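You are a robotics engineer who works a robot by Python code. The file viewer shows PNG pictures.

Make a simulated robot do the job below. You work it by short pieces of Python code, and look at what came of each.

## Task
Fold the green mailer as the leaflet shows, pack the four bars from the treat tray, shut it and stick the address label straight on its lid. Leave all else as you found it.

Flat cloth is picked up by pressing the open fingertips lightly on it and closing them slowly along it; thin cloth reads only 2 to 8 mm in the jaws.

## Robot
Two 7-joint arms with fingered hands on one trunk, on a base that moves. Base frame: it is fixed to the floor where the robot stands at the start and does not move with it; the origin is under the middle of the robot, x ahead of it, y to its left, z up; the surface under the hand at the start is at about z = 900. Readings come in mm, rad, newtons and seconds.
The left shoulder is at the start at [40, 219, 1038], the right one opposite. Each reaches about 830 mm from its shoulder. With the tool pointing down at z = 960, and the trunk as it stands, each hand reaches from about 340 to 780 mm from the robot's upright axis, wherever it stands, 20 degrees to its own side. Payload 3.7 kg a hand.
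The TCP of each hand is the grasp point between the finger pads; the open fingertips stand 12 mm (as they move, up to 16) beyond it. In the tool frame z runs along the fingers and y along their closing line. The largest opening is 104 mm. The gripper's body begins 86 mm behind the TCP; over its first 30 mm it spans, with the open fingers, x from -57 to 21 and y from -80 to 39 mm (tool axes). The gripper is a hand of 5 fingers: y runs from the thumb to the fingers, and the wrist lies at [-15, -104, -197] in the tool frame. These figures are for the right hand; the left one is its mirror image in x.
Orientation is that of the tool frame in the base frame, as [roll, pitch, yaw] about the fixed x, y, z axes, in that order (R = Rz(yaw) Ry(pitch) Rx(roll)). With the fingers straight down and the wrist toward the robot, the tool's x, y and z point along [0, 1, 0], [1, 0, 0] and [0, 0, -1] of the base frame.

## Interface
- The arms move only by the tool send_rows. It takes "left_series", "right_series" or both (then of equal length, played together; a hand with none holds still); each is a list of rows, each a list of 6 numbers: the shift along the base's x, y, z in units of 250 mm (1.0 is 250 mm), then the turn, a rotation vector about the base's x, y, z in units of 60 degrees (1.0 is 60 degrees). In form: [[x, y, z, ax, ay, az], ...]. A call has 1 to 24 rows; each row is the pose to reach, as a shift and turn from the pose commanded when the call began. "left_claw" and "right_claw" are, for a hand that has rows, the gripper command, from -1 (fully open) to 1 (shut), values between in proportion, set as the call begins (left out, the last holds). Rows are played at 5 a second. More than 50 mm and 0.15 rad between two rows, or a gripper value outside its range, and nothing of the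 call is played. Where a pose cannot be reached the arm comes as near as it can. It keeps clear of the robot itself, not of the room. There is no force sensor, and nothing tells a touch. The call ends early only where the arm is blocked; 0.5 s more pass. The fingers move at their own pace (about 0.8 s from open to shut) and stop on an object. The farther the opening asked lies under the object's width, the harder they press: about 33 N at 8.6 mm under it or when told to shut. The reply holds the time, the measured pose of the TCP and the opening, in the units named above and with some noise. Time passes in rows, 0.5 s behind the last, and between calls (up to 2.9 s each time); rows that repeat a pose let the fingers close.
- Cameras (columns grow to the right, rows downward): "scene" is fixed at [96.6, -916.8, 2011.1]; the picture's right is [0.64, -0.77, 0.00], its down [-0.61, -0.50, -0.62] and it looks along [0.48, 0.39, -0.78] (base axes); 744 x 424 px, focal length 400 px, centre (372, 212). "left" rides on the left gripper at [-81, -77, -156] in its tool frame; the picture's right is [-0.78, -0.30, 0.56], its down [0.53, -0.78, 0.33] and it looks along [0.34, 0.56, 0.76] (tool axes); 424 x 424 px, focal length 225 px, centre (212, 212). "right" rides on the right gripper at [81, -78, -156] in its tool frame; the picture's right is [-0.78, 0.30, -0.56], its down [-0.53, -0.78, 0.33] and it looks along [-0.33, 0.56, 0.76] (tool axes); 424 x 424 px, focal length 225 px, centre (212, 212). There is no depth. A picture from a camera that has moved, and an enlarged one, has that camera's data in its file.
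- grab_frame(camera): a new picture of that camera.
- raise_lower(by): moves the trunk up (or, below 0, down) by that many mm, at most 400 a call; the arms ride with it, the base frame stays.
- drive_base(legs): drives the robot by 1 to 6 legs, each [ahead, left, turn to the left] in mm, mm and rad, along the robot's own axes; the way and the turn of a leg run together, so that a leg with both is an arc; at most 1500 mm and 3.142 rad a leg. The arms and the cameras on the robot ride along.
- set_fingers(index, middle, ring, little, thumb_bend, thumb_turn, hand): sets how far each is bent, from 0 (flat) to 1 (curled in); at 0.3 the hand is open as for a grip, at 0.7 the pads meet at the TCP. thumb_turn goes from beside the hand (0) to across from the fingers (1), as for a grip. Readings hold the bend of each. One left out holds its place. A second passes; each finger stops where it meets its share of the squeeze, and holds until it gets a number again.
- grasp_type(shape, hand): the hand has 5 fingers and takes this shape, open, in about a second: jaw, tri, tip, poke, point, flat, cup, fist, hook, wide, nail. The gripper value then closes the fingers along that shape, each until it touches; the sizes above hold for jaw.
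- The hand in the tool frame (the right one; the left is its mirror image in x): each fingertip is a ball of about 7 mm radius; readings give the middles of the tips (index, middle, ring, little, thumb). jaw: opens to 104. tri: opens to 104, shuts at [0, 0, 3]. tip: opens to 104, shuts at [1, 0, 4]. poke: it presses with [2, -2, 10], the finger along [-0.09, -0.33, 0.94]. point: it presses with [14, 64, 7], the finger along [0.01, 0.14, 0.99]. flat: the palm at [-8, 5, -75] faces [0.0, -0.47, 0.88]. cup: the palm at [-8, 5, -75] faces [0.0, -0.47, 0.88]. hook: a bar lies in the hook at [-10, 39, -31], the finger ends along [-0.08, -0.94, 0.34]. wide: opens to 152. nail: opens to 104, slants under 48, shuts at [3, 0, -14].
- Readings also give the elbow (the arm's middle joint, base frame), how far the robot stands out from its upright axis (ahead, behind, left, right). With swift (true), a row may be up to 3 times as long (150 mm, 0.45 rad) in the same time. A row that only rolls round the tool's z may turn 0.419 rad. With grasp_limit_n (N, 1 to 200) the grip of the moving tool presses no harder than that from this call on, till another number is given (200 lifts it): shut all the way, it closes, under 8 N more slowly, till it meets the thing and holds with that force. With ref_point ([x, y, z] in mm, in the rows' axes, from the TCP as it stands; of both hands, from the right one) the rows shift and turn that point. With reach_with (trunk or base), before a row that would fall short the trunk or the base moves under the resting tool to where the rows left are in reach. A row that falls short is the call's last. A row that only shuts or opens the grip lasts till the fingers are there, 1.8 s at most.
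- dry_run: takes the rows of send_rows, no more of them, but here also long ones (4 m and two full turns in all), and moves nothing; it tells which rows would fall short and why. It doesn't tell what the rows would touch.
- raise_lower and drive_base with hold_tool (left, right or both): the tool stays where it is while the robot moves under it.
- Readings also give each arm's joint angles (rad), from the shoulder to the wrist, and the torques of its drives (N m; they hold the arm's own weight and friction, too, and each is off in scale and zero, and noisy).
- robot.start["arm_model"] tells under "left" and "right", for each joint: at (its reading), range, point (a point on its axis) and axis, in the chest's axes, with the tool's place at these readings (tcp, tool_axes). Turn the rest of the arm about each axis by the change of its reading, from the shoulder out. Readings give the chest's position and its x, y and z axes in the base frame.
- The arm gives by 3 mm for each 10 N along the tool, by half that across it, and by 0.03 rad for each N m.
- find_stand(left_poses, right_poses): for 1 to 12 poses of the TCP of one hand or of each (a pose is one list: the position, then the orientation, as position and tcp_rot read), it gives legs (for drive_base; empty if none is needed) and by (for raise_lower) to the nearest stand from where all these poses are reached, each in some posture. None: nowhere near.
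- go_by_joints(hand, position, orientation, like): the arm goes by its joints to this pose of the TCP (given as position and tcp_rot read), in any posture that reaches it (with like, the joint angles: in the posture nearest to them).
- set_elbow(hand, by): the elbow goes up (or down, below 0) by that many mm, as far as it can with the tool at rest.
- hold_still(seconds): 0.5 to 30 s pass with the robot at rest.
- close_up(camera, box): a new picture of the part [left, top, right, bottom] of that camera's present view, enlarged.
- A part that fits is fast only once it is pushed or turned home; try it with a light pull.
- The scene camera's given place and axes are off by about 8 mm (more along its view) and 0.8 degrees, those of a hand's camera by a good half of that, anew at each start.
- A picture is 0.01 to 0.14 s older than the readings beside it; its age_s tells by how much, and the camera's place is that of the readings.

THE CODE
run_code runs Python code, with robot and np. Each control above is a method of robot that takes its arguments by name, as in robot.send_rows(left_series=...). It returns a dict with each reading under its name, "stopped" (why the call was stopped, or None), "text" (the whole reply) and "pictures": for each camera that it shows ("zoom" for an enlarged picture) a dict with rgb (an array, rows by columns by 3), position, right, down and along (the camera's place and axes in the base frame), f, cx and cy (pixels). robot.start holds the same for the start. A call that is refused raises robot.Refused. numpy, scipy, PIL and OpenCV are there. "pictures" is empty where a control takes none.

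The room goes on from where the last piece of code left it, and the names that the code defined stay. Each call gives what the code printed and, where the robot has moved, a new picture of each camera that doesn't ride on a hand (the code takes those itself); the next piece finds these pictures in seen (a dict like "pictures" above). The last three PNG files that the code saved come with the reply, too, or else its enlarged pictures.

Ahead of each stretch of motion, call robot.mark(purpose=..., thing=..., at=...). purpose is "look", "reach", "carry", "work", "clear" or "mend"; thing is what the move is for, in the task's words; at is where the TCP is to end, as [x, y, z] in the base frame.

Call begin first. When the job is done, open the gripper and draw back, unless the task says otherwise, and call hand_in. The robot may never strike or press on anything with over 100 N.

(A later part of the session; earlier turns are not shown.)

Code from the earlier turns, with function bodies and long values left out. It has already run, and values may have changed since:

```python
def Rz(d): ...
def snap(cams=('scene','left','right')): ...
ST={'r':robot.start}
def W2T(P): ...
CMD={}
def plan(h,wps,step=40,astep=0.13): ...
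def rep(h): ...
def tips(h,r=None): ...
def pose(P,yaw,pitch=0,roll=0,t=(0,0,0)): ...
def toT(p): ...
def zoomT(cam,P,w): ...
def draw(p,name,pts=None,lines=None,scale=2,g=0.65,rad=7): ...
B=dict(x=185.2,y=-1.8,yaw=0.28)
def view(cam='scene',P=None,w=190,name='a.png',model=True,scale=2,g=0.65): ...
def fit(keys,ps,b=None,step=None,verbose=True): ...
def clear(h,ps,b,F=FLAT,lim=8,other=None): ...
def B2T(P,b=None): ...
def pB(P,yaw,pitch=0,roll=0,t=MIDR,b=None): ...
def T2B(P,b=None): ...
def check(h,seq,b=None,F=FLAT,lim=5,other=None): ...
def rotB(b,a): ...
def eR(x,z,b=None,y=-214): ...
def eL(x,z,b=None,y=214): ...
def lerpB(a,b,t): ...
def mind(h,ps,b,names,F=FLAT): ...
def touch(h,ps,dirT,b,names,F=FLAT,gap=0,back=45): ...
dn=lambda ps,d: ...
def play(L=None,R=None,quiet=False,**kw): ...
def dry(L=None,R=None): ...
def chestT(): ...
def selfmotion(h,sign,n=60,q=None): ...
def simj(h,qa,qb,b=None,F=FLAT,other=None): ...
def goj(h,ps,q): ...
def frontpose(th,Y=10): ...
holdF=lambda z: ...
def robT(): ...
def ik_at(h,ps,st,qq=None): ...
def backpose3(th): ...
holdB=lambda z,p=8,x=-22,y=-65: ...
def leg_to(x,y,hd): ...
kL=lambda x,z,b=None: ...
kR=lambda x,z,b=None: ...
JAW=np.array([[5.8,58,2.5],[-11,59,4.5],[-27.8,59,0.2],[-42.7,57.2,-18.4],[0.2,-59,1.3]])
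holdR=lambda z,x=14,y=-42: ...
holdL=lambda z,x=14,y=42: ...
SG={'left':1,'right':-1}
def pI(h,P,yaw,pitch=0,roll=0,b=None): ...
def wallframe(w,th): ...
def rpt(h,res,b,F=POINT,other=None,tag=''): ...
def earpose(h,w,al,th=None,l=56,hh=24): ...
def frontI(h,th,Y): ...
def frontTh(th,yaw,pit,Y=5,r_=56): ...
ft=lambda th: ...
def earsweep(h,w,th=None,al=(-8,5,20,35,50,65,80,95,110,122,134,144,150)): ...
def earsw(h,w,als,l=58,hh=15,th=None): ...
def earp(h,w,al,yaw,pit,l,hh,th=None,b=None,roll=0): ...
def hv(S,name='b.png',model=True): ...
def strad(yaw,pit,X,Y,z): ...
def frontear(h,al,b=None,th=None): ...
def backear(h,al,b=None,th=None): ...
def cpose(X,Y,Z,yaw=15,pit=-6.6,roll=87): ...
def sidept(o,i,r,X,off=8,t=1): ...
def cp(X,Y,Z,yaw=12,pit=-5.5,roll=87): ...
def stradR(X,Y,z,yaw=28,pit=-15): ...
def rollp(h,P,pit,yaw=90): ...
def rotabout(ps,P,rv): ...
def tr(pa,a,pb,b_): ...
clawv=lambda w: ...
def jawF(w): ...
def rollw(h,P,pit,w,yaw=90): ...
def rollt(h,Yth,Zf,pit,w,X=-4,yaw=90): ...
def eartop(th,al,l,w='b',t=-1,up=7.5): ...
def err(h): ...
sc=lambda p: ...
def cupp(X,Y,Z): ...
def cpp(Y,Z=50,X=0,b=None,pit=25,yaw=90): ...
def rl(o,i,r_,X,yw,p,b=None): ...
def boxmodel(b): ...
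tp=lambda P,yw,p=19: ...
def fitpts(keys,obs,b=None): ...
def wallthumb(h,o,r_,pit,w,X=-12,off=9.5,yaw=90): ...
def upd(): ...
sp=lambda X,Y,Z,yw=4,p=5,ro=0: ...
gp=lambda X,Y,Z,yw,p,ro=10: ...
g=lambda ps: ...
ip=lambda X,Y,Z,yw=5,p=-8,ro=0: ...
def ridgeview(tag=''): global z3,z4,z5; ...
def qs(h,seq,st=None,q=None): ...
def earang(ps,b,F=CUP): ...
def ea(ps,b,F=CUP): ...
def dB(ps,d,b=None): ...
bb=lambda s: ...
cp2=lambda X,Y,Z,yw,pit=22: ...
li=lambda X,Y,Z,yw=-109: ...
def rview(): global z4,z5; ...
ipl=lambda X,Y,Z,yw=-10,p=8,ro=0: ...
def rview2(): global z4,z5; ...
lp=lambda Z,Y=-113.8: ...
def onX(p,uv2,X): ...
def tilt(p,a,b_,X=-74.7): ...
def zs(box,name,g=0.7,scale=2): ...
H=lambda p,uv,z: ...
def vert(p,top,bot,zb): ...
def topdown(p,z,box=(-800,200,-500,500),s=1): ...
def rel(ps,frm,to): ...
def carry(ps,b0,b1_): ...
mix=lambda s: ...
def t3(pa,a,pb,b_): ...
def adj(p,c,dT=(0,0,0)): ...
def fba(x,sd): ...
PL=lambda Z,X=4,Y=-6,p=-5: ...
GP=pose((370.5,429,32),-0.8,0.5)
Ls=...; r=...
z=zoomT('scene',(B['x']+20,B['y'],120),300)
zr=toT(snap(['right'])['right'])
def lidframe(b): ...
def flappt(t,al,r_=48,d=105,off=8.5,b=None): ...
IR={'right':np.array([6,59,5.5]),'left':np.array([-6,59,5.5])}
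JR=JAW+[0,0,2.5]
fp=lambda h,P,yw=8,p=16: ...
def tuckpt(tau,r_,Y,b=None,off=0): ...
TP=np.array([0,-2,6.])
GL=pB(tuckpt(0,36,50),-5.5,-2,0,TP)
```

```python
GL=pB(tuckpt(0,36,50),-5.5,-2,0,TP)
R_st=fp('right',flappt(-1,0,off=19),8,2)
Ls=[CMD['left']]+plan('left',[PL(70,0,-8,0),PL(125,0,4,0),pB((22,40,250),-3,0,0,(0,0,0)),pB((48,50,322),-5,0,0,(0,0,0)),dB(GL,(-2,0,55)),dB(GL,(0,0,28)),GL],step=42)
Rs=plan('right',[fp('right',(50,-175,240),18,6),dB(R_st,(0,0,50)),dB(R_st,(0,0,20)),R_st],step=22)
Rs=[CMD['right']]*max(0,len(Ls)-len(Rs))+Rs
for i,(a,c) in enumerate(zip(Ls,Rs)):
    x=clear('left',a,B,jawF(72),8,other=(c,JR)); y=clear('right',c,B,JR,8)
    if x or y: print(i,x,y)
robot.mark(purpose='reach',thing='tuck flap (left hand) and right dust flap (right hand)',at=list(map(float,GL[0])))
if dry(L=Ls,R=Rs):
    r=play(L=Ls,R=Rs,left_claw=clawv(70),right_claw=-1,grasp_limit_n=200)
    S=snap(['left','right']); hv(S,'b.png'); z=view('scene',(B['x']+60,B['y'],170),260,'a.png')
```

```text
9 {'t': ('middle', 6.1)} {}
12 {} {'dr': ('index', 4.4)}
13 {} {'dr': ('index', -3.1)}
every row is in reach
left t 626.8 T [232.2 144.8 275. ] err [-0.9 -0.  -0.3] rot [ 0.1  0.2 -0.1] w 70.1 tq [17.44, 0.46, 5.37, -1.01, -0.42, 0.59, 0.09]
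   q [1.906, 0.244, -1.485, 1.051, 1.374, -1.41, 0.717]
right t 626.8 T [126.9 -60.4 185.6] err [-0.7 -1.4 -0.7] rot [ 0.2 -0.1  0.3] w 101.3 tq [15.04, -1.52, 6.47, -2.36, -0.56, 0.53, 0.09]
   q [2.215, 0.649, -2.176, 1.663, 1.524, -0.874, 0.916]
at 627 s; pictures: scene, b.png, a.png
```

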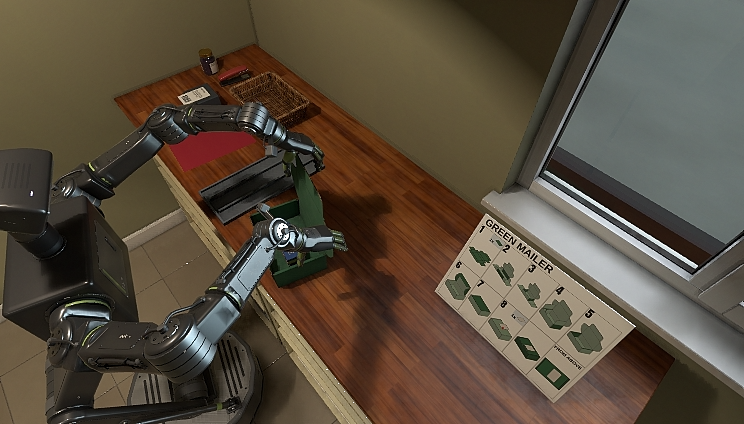

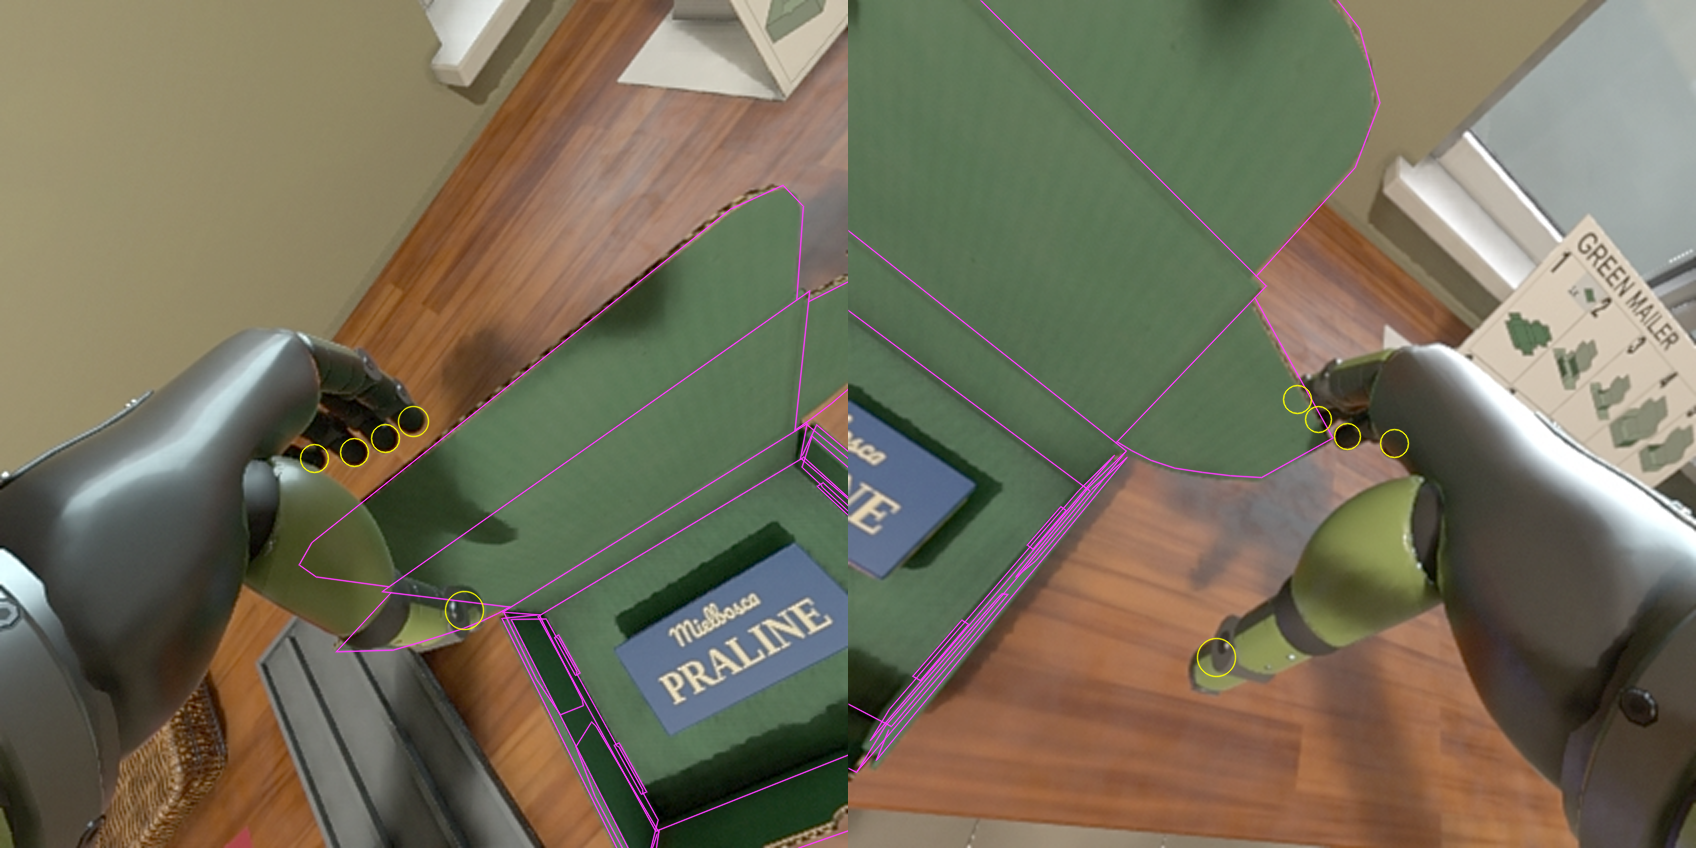

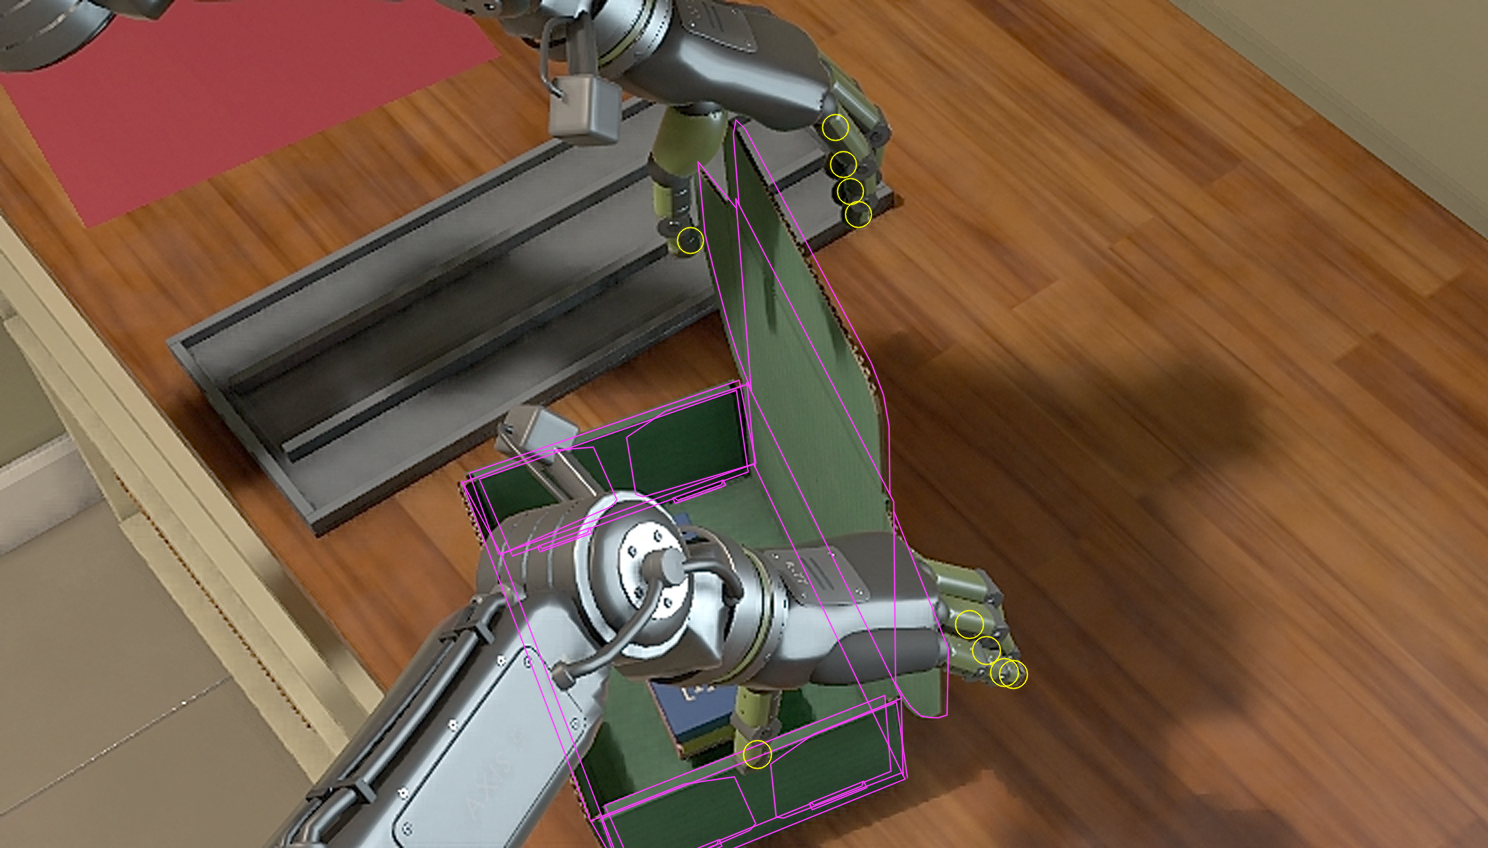

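```python
ARC=[(0,10,2),(20,10,2),(40,10,4),(60,9.5,6),(80,9,9),(100,8.5,11),(120,8,13),(136,7.5,14),(148,7,14),(157,7,14)]
robot.mark(purpose='work',thing='right dust flap of the lid',at=list(map(float,fp('right',flappt(-1,157),8,14)[0])))
r=play(L=[GL]*2,left_claw=1,grasp_limit_n=20); print(T2B(tips('left')).round(1))
Rs=[fp('right',flappt(-1,a,off=o),8,p) for a,o,p in ARC]
r=play(R=Rs[:7]); rep('left')
B['dr']=120
S=snap(['left','right']); hv(S,'b.png'); z=view('scene',(B['x']+40,B['y'],150),260,'a.png')
```

```text
left t 630.1 T [232.8 146.  274.8] err [-0.3  1.2 -0.5] rot [0.1 0.1 0. ] w 0.0 tq [18.27, 0.18, 5.32, -0.31, -0.12, 0.6, 0.21]
   q [1.906, 0.244, -1.487, 1.051, 1.372, -1.41, 0.717]
[[101.4  40.  271.3]
 [102.8  60.5 271.8]
 [103.3  77.5 275.2]
 [147.2  89.6 284.9]
 [ 88.9  49.4 271.4]]
right t 632.0 T [ 81.1  17.6 183.2] err [-2.2 -3.2  3.3] rot [ 0.2 -0.4 -0.8] w 101.7 tq [10.67, -3.65, 6.52, -0.12, -0.08, 1.39, -0.31]
   q [2.267, 0.634, -2.15, 2.063, 1.061, -0.97, 1.539]
left t 632.0 T [233.2 147.8 274.7] err [ 0.2  3.  -0.6] rot [ 0.1  0.2 -0.5] w 0.0 tq [17.51, -0.85, 6.19, -0.32, 0.02, 1.48, 0.69]
at 632 s; pictures: scene, b.png, a.png
```

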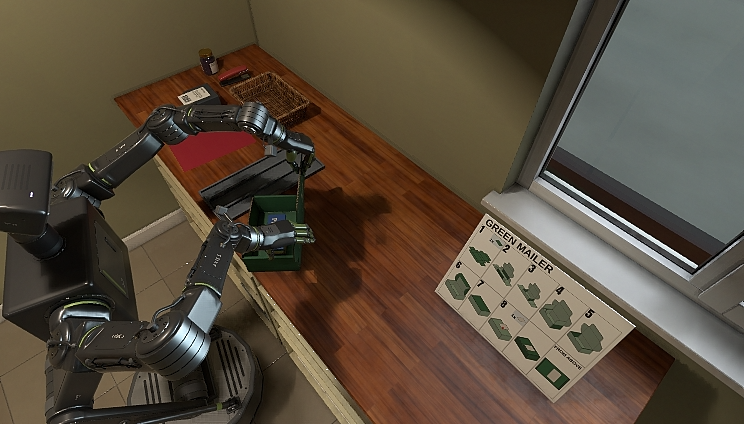

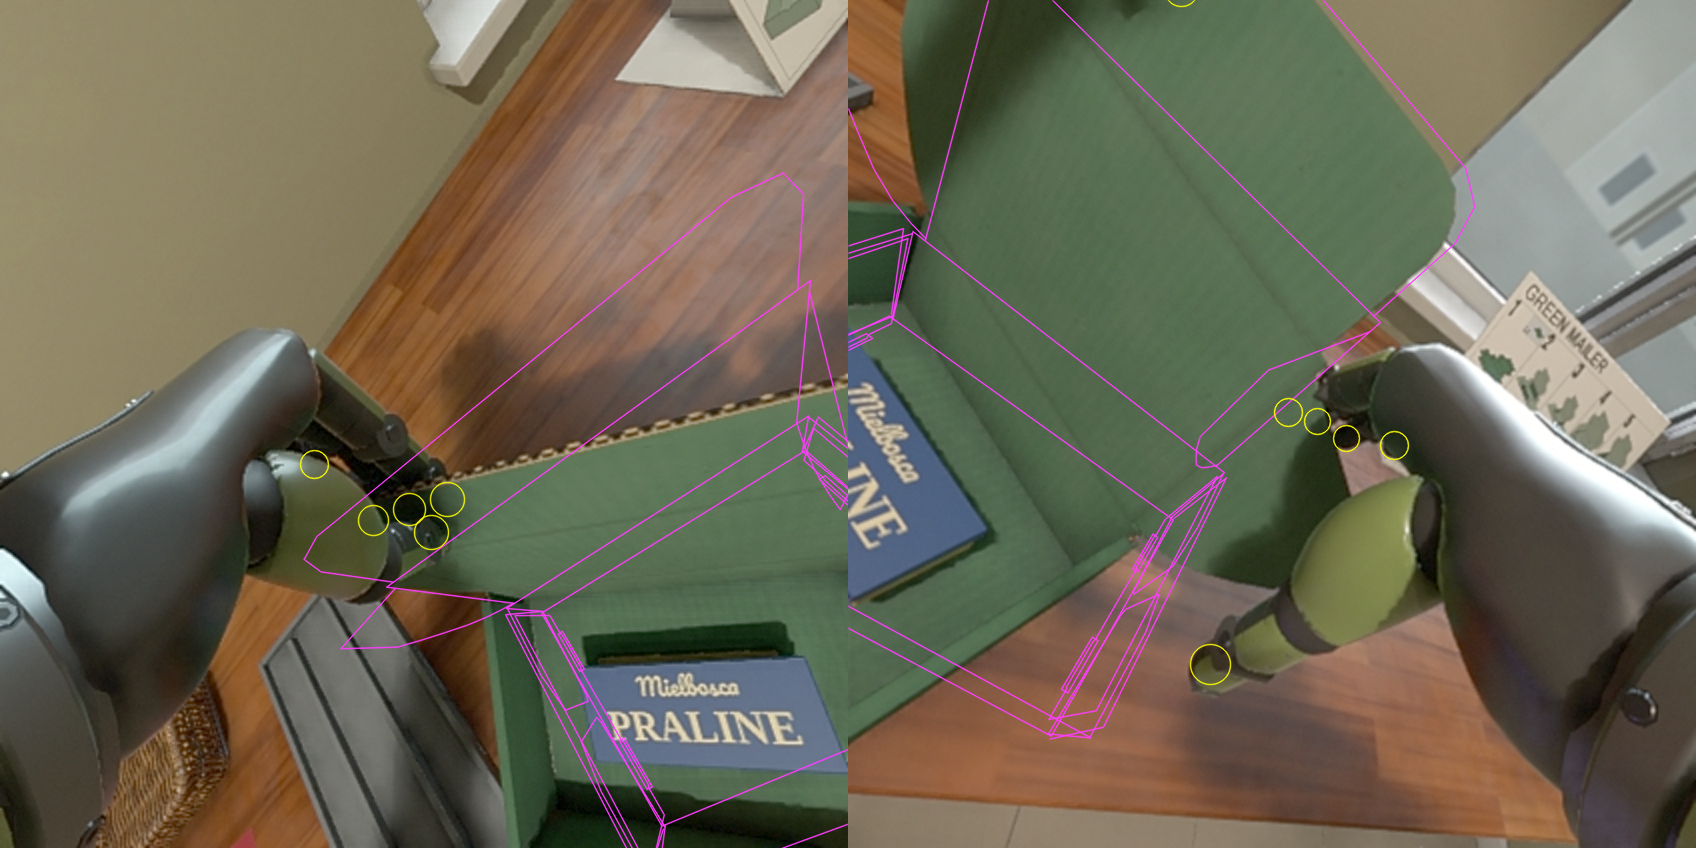

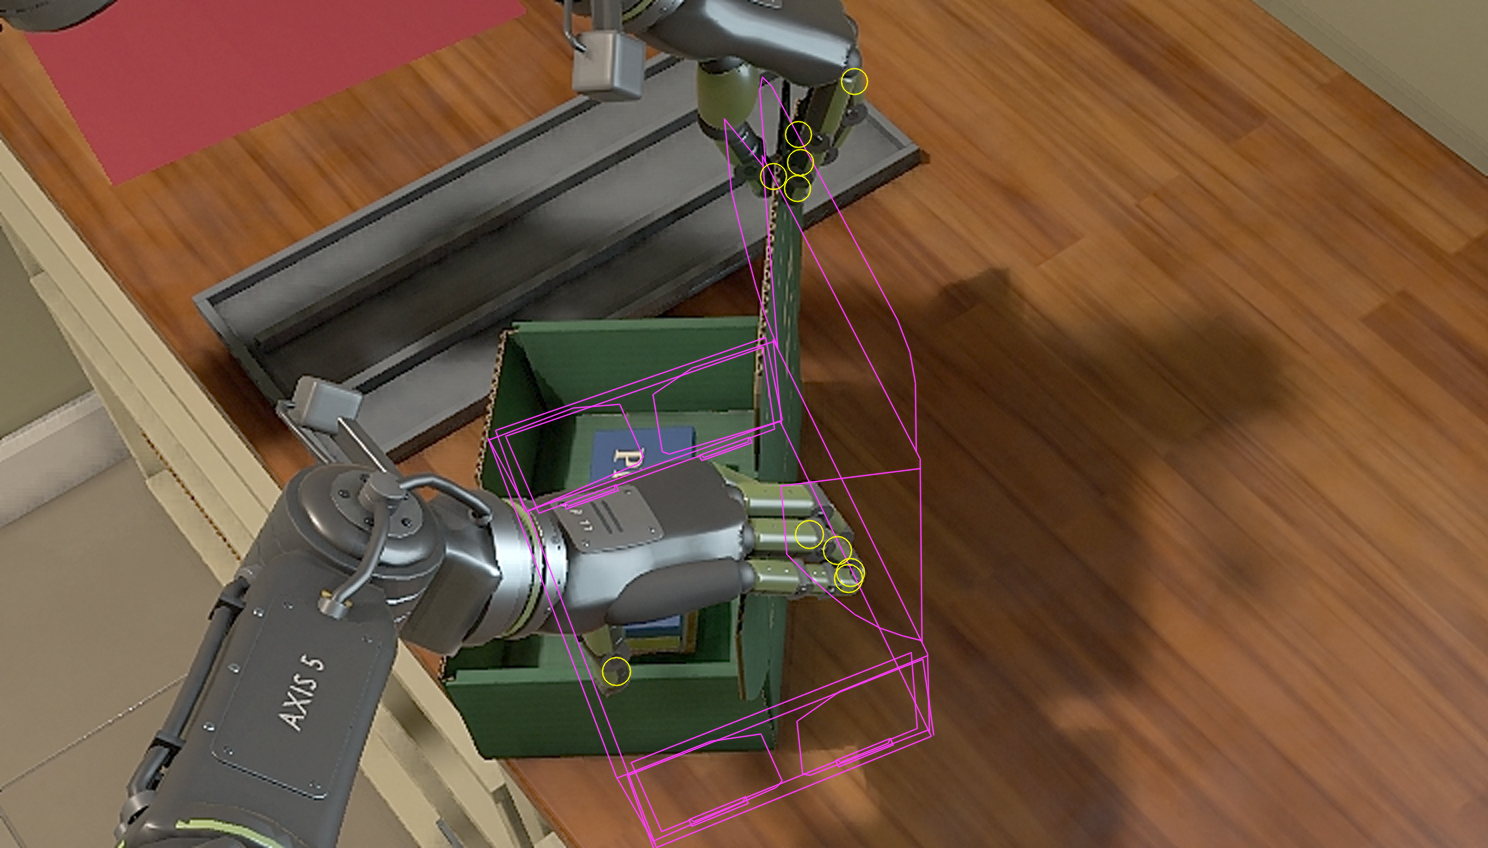

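```python
Bold=dict(B)
b=dict(B,x=105,y=178,yaw=-39,dr=10,lid=0,t=0)
z1=zoomT('scene',(B['x']+20,B['y']+30,120),300)
fit(['x','y','yaw','lid','dr'],[z1,toT(S['left']),toT(S['right'])],b); B.update(b)
z=view('scene',(B['x']+10,B['y']-20,120),240,'a.png'); hv(S,'b.png')
print(T2B(tips('right')).round(1),T2B(tips('left')).round(1),boxmodel(B)['base'].round())
print(clear('right',CMD['right'],B,JR,10))
```

```text
fit 3384 {'x': 114.8, 'y': 180.5, 'yaw': -39.6, 'tilt': 0, 'b': 86.2, 'dr': 5.3, 'lid': -2.5, 'f': 85, 'ebl': 89, 'ebr': 89, 'efl': 89, 'efr': 89, 'ol': 90, 'il': 180, 'or': 90, 'ir': 180, 'roll': 0, 't': 0}
[[ 119.6 -115.6  191.5]
 [ 133.9 -126.4  192.9]
 [ 141.6 -142.   196.3]
 [ 143.5 -157.8  214.4]
 [  28.9 -176.8  167.2]] [[111.7  40.2 272.7]
 [111.6  60.9 270.2]
 [109.5  79.4 271.6]
 [138.  103.6 285.5]
 [ 99.4  48.7 272.6]] [[-24. 136.   2.]
 [ 97.  35.   2.]
 [254. 225.   2.]
 [132. 326.   2.]
 [-24. 136.   2.]]
{'lid': ('index', -4.7), 'dr': ('index', -6.6), 't': ('index', 1.6)}
at 632 s; pictures: a.png, b.png
```

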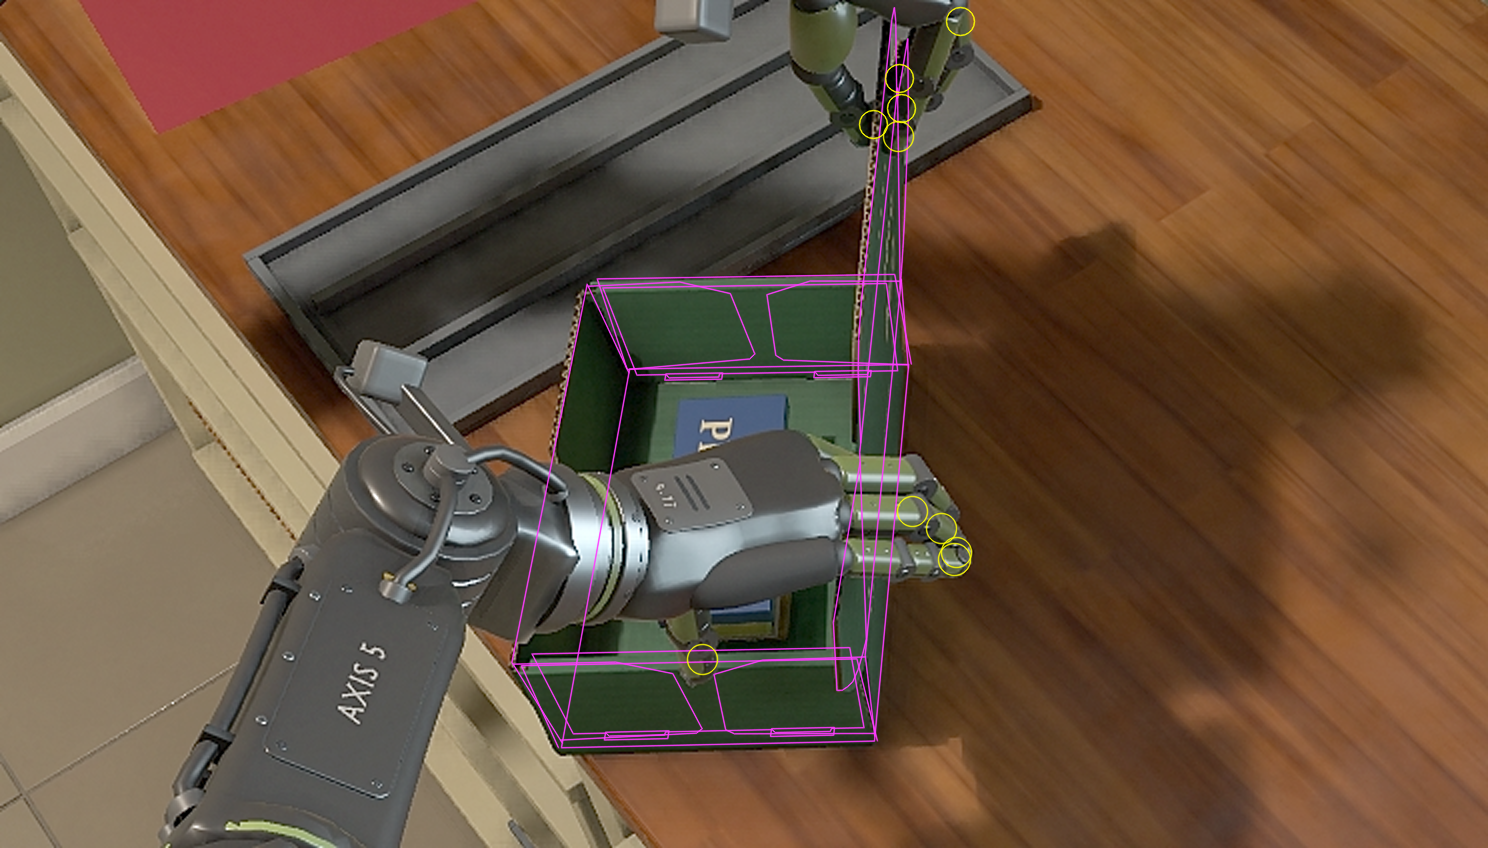

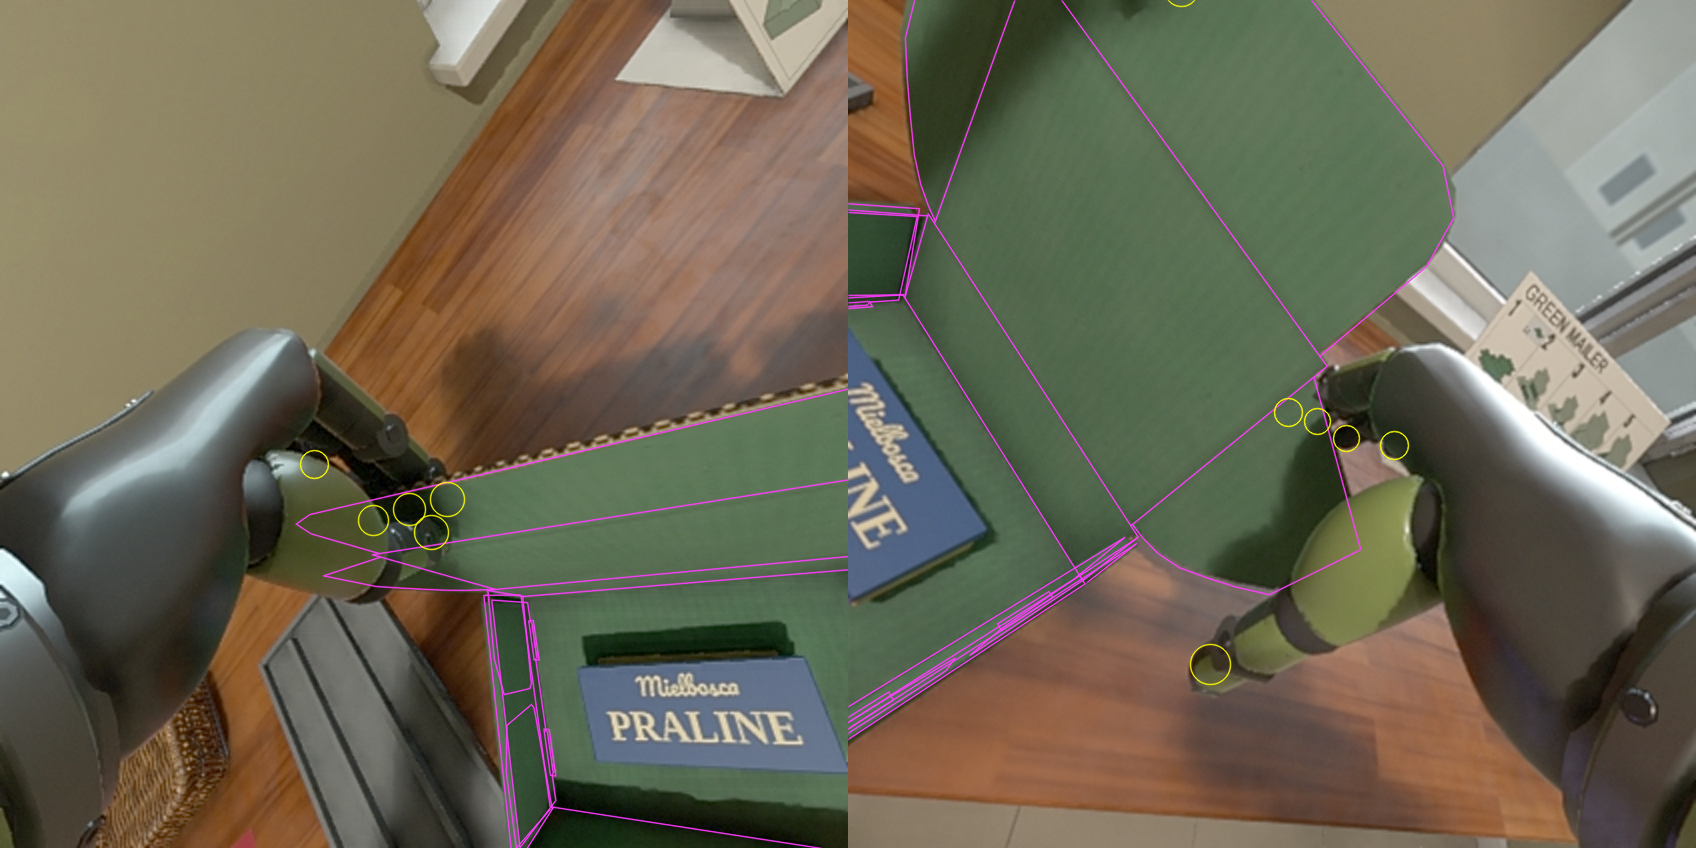

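```python
TR=np.array([0,-59,4.5])
thp=lambda P,yw=0,p=0,b=None:pB(P,yw,p,0,TR,b)
pv=tips('left')[[1,4]].mean(0); print(pv)
def turned(a):
    c=pv+Rz(a)@(np.array([B['x'],B['y'],0])-pv); return dict(B,x=c[0],y=c[1],yaw=B['yaw']+a)
Pth=flappt(-1,0,r_=30,d=108,off=-9); print(Pth)
W=[dB(CMD['right'],(8,-16,4)),thp(Pth+[-35,-18,-8],14,6),thp(Pth+[-8,0,0],2,0)]
W2=[thp(Pth+[4,0,0],2,0,turned(a)) for a in (0,6,12,18,24)]
othL=(CMD['left'],np.array(ST['r']['left_fingertips'])*[-1,1,1])
for ps in W: print(clear('right',ps,B,JR,10,other=othL))
for ps,a in zip(W2,(0,6,12,18,24)): print(a,clear('right',ps,turned(a),JR,10,other=othL))
print(turned(24)); dry(R=plan('right',W+W2))
```

```text
[231.   155.47 271.39]
[  87.08 -142.5   187.96]
{'dr': ('index', 5.3)}
{}
{'dr': ('thumb', 5.4)}
0 {'dr': ('thumb', -6.5)}
6 {'dr': ('thumb', -6.5)}
12 {'dr': ('thumb', -6.5)}
18 {'dr': ('thumb', -6.5)}
24 {'dr': ('thumb', -6.5)}
{'x': np.float64(114.66569781867842), 'y': np.float64(131.0740708394301), 'yaw': -15.600000000000001, 'tilt': 0, 'b': 86.2, 'dr': 5.3, 'lid': -2.5, 'f': 85, 'ebl': 89, 'ebr': 89, 'efl': 89, 'efr': 89, 'ol': 90, 'il': 180, 'or': 90, 'ir': 180, 'roll': 0, 't': 0}
every row is in reach
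at 632 s; pictures: scene
```

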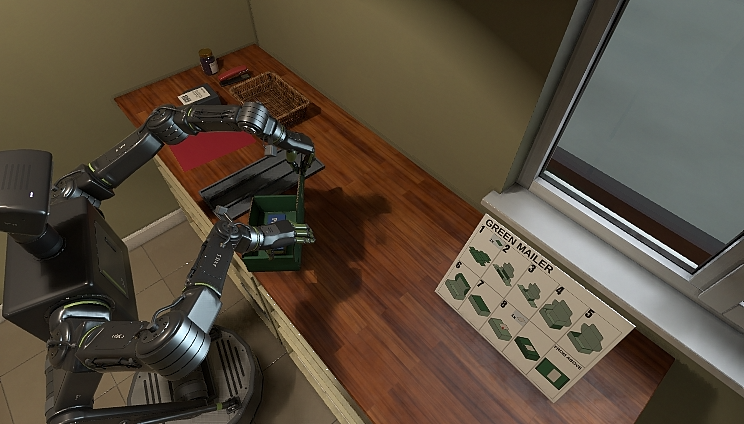

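```python
robot.mark(purpose='mend',thing='mailer (turn it back after it swung round)',at=list(map(float,W2[-1][0])))
r=play(R=plan('right',W+W2,step=30)); rep('left')
B.update(turned(24)); B['dr']=-5
S=snap(['left','right']); z1=zoomT('scene',(B['x']+20,B['y']+30,120),300)
fit(['x','y','yaw','lid','dr'],[z1,toT(S['left']),toT(S['right'])])
z=view('scene',(B['x']+30,B['y']-20,140),260,'a.png'); hv(S,'b.png')
print(T2B(tips('right')).round(1),T2B(tips('left')).round(1))
```

```text
right t 634.8 T [220.  -45.8 192.1] err [-1.5 -1.2 -0.4] rot [-0.   0.1  0.1] w 103.7 tq [18.1, -0.59, 5.32, -2.75, -0.53, 0.51, 0.12]
   q [2.014, 0.367, -2.025, 1.134, 1.627, -1.002, 0.773]
left t 634.8 T [231.8 145.3 274.4] err [-1.3  0.5 -0.9] rot [-0.   0.1 -0.2] w 0.0 tq [18.57, 0.64, 5.92, -0.76, -0.62, 0.75, 0.23]
fit 5572 {'x': 109.4, 'y': 116.1, 'yaw': -13.2, 'tilt': 0, 'b': 86.2, 'dr': -0.7, 'lid': -3.2, 'f': 85, 'ebl': 89, 'ebr': 89, 'efl': 89, 'efr': 89, 'ol': 90, 'il': 180, 'or': 90, 'ir': 180, 'roll': 0, 't': 0}
[[ 202.8 -126.6  188.9]
 [ 203.7 -144.2  187.9]
 [ 203.  -161.5  191.7]
 [ 200.7 -175.8  211. ]
 [  84.5 -132.   190.9]] [[114.1  48.5 270.7]
 [114.4  66.4 271. ]
 [115.7  82.8 277. ]
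 [157.3  93.7 284.2]
 [101.9  54.1 271.8]]
at 635 s; pictures: scene, a.png, b.png
```

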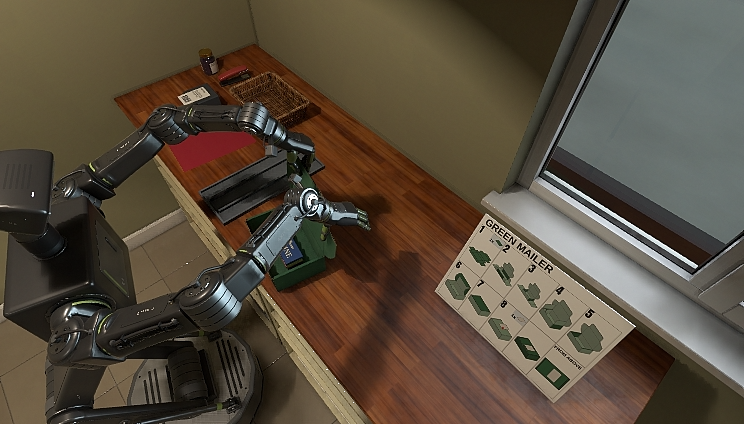

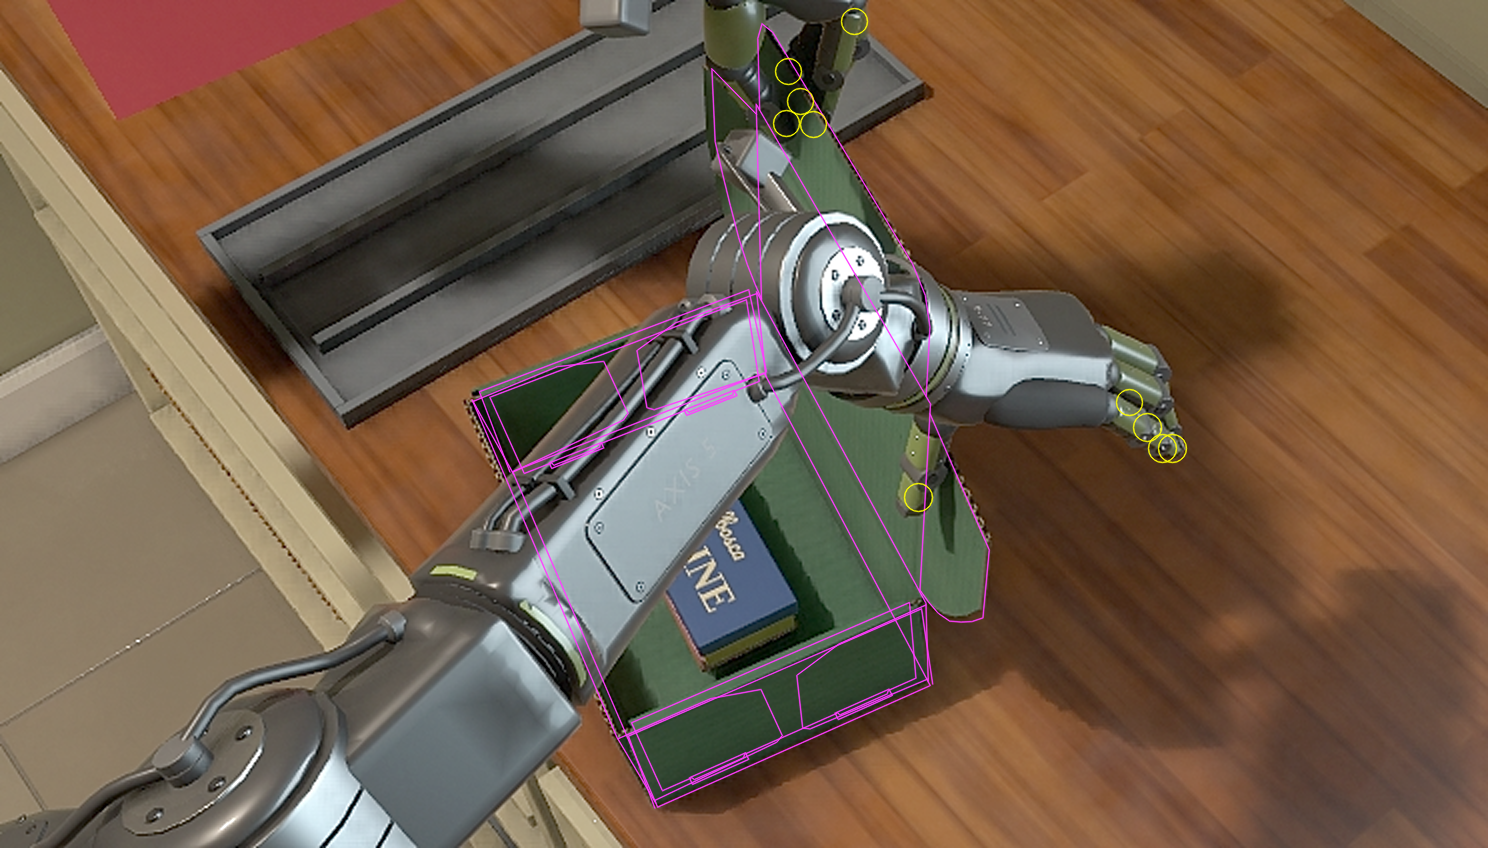

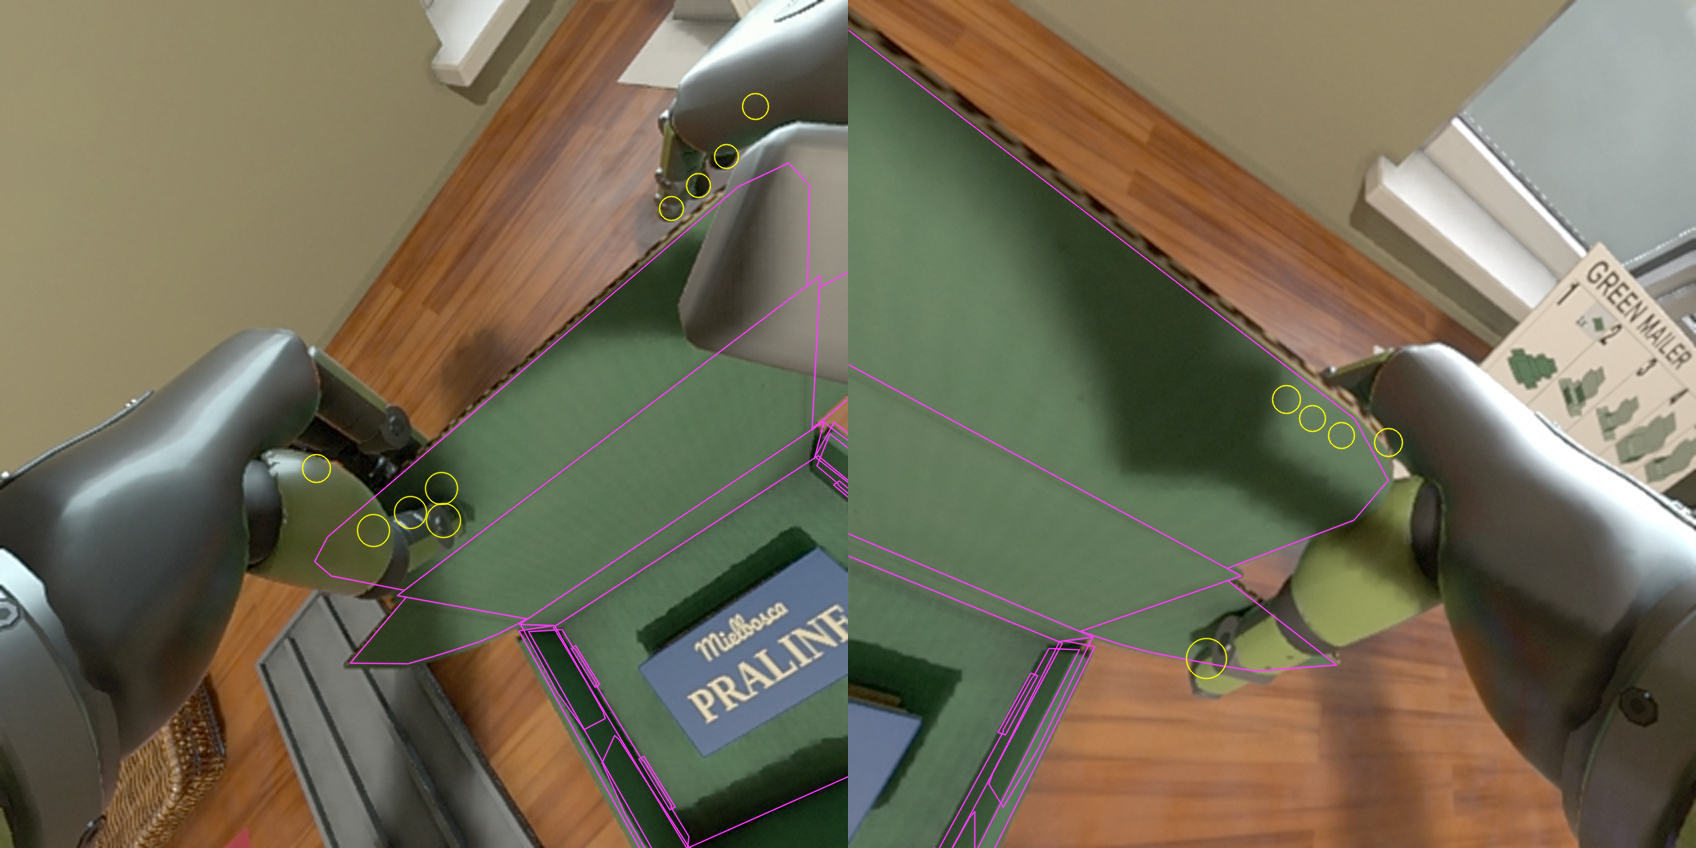

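```python
WF=55; JF=jawF(WF); print(JF)
def fpose(h,al,pit,r_=54,d=110,yw=6,gap=0,b=None):
    b=b or B; t=SG[h]; k='dl' if t>0 else 'dr'; tip=JF[0]*([-1,1,1] if h=='left' else 1)
    P=flappt(t,al,r_,d,8.3,b); nn=flappt(t,al,r_,d,9.3,b)-P
    ps=pB(P,-SG[h]*yw,pit,0,tip,b)
    ps2,w,s=touch(h,ps,-(Rz(b['yaw'])@nn),dict(b,**{k:al}),[k],JF,gap=gap,back=25)
    return ps2,w,s
AR2=[(0,0),(15,0),(30,1),(45,3),(60,6),(78,10),(96,14),(114,17),(132,20),(146,20),(157,20)]
othL=(CMD['left'],np.array(ST['r']['left_fingertips'])*[-1,1,1])
FP=[]
for a,p in AR2:
    ps,w,s=fpose('right',a,p); FP.append(ps); print(a,w,s,clear('right',ps,dict(B,dr=a),JF,8,other=othL))
pre=dB(FP[0],(10,0,0))
Rs=plan('right',[dB(CMD['right'],(-14,-16,0)),pre],step=25)
for ps in Rs: print(clear('right',ps,B,JF,4,other=othL),end=' ')
cL=CMD['left']; Ls=[cL,dB(cL,(-0.4,0,-3)),dB(cL,(-0.8,0,-6))]
robot.mark(purpose='reach',thing='right dust flap of the lid',at=list(map(float,pre[0])))
if dry(R=Rs+FP):
    r=play(L=Ls,R=Rs,right_claw=clawv(WF)); print(T2B(tips('right')).round(1))
    S=snap(['left','right']); hv(S,'b.png')
```

```text
[[  5.89  33.97   6.7 ]
 [-11.    34.5    7.75]
 [-27.42  34.97   3.59]
 [-42.37  34.96 -12.39]
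 [  0.11 -34.97   4.09]]
0 dr:index -2.2 {'dr': ('index', 0.2)}
15 dr:index -2.5 {'dr': ('index', 0.2)}
30 dr:index -2.9 {'dr': ('index', 0.2)}
45 dr:index -3.3 {'dr': ('index', 0.2)}
60 dr:index -3.3 {'dr': ('index', 0.2)}
78 dr:index -2.4 {'dr': ('index', 0.2)}
96 dr:index -0.7 {'dr': ('index', 0.2)}
114 dr:index 0.3 {'dr': ('index', 0.2)}
132 dr:index 0.3 {'dr': ('index', 0.2)}
146 dr:index 0.3 {'dr': ('index', 0.2)}
157 dr:index 0.3 {'dr': ('index', 0.2)}
{'dr': ('thumb', -7.6)} {} {} {} every row is in reach
left t 636.9 T [232.2 144.2 270.3] err [-0.1 -0.8  1. ] rot [-0.1 -0.  -0.3] w 0.0 tq [14.61, 0.52, 3.81, 0.01, -0.01, 0.1, 0.27]
   q [1.904, 0.246, -1.484, 1.051, 1.37, -1.407, 0.714]
right t 636.9 T [150.5 -76.1 194.7] err [-1.3 -1.6  0.5] rot [ 0.2 -0.2  0. ] w 54.0 tq [15.65, -1.96, 6.79, -2.23, -0.48, 0.61, 0.09]
   q [2.11, 0.627, -2.042, 1.477, 1.588, -0.969, 0.744]
[[ 117.6 -168.2  190.9]
 [ 118.8 -184.7  190.2]
 [ 121.6 -202.   193.6]
 [ 125.6 -215.9  206.6]
 [  47.7 -181.6  191.1]]
at 637 s; pictures: scene, b.png
```

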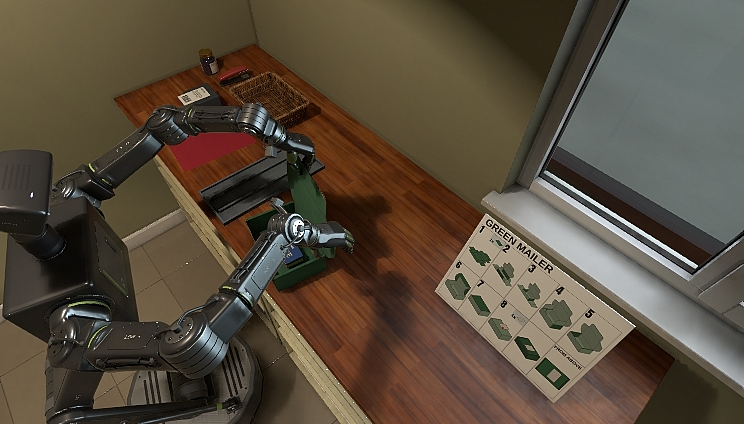

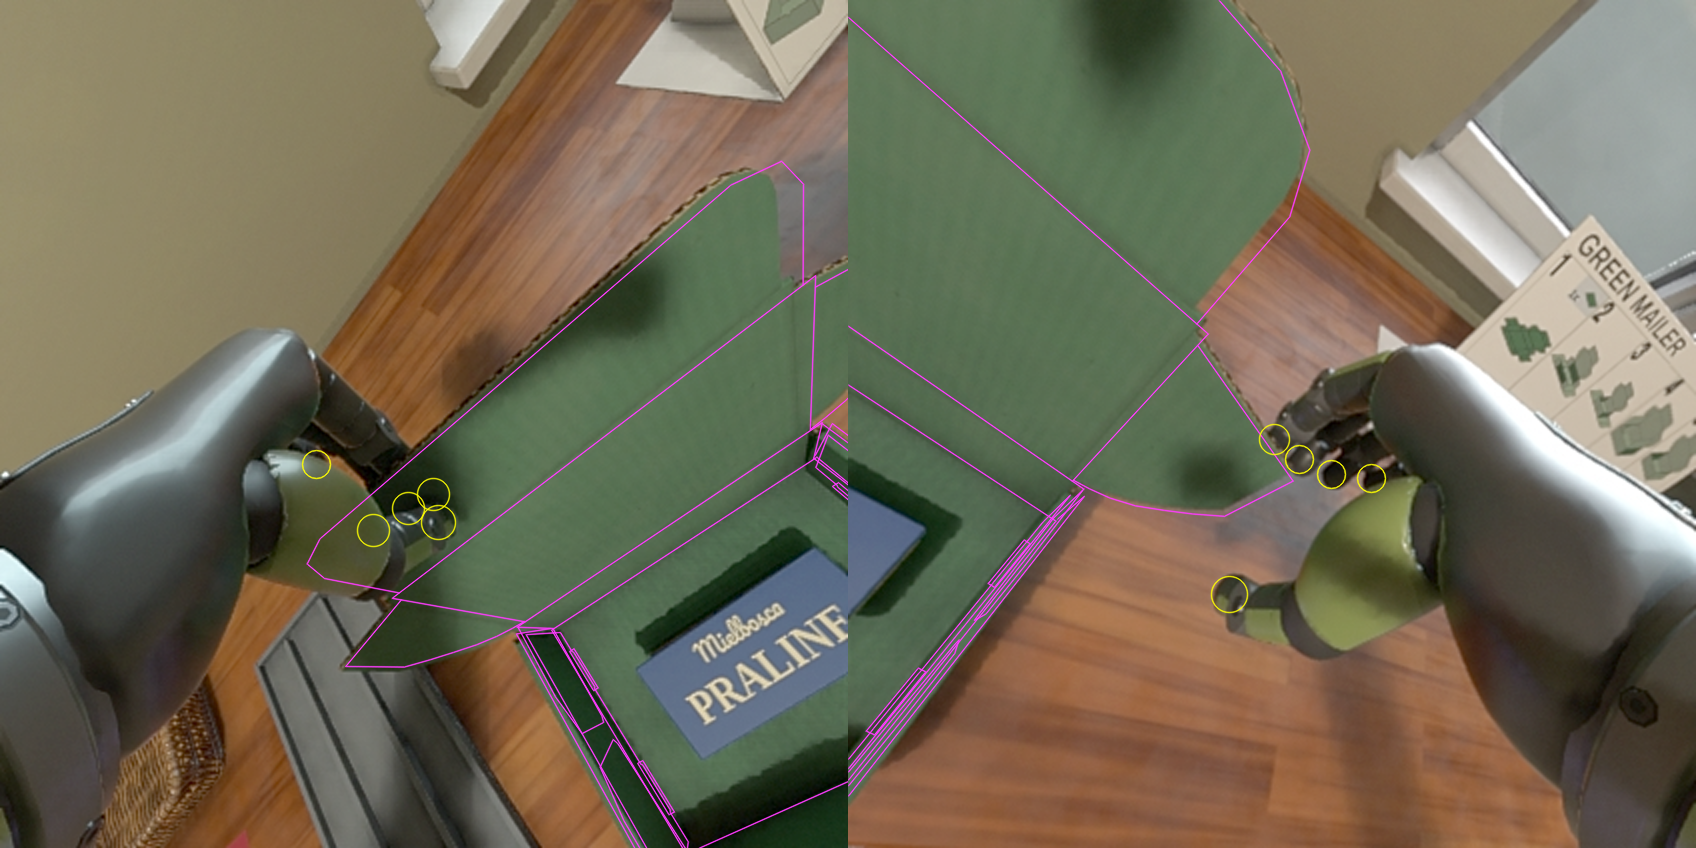

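```python
cL=CMD['left']
robot.mark(purpose='work',thing='right dust flap of the lid',at=list(map(float,FP[-1][0])))
r=play(L=[dB(cL,(0,0,-3)),dB(cL,(0,0,-5))],R=[pre]+FP[:5])
B['dr']=60
S=snap(['left','right']); hv(S,'b.png'); z=view('scene',(B['x']+30,B['y']-20,140),260,'a.png')
```

```text
left t 638.6 T [231.3 142.  270.8] err [-1.  -3.   6.5] rot [-0.2 -0.1 -0.3] w 0.0 tq [12.05, 1.67, 2.22, -1.28, -0.45, -0.59, 0.03]
   q [1.897, 0.248, -1.484, 1.061, 1.367, -1.4, 0.721]
right t 638.6 T [ 94.9 -47.5 197.9] err [-0.8 -3.5  1. ] rot [ 0.1 -0.   0.2] w 54.0 tq [12.97, -2.86, 7.33, -2.38, -0.45, 0.71, 0.0]
   q [2.218, 0.75, -2.08, 1.852, 1.353, -0.956, 1.068]
at 639 s; pictures: scene, b.png, a.png
```

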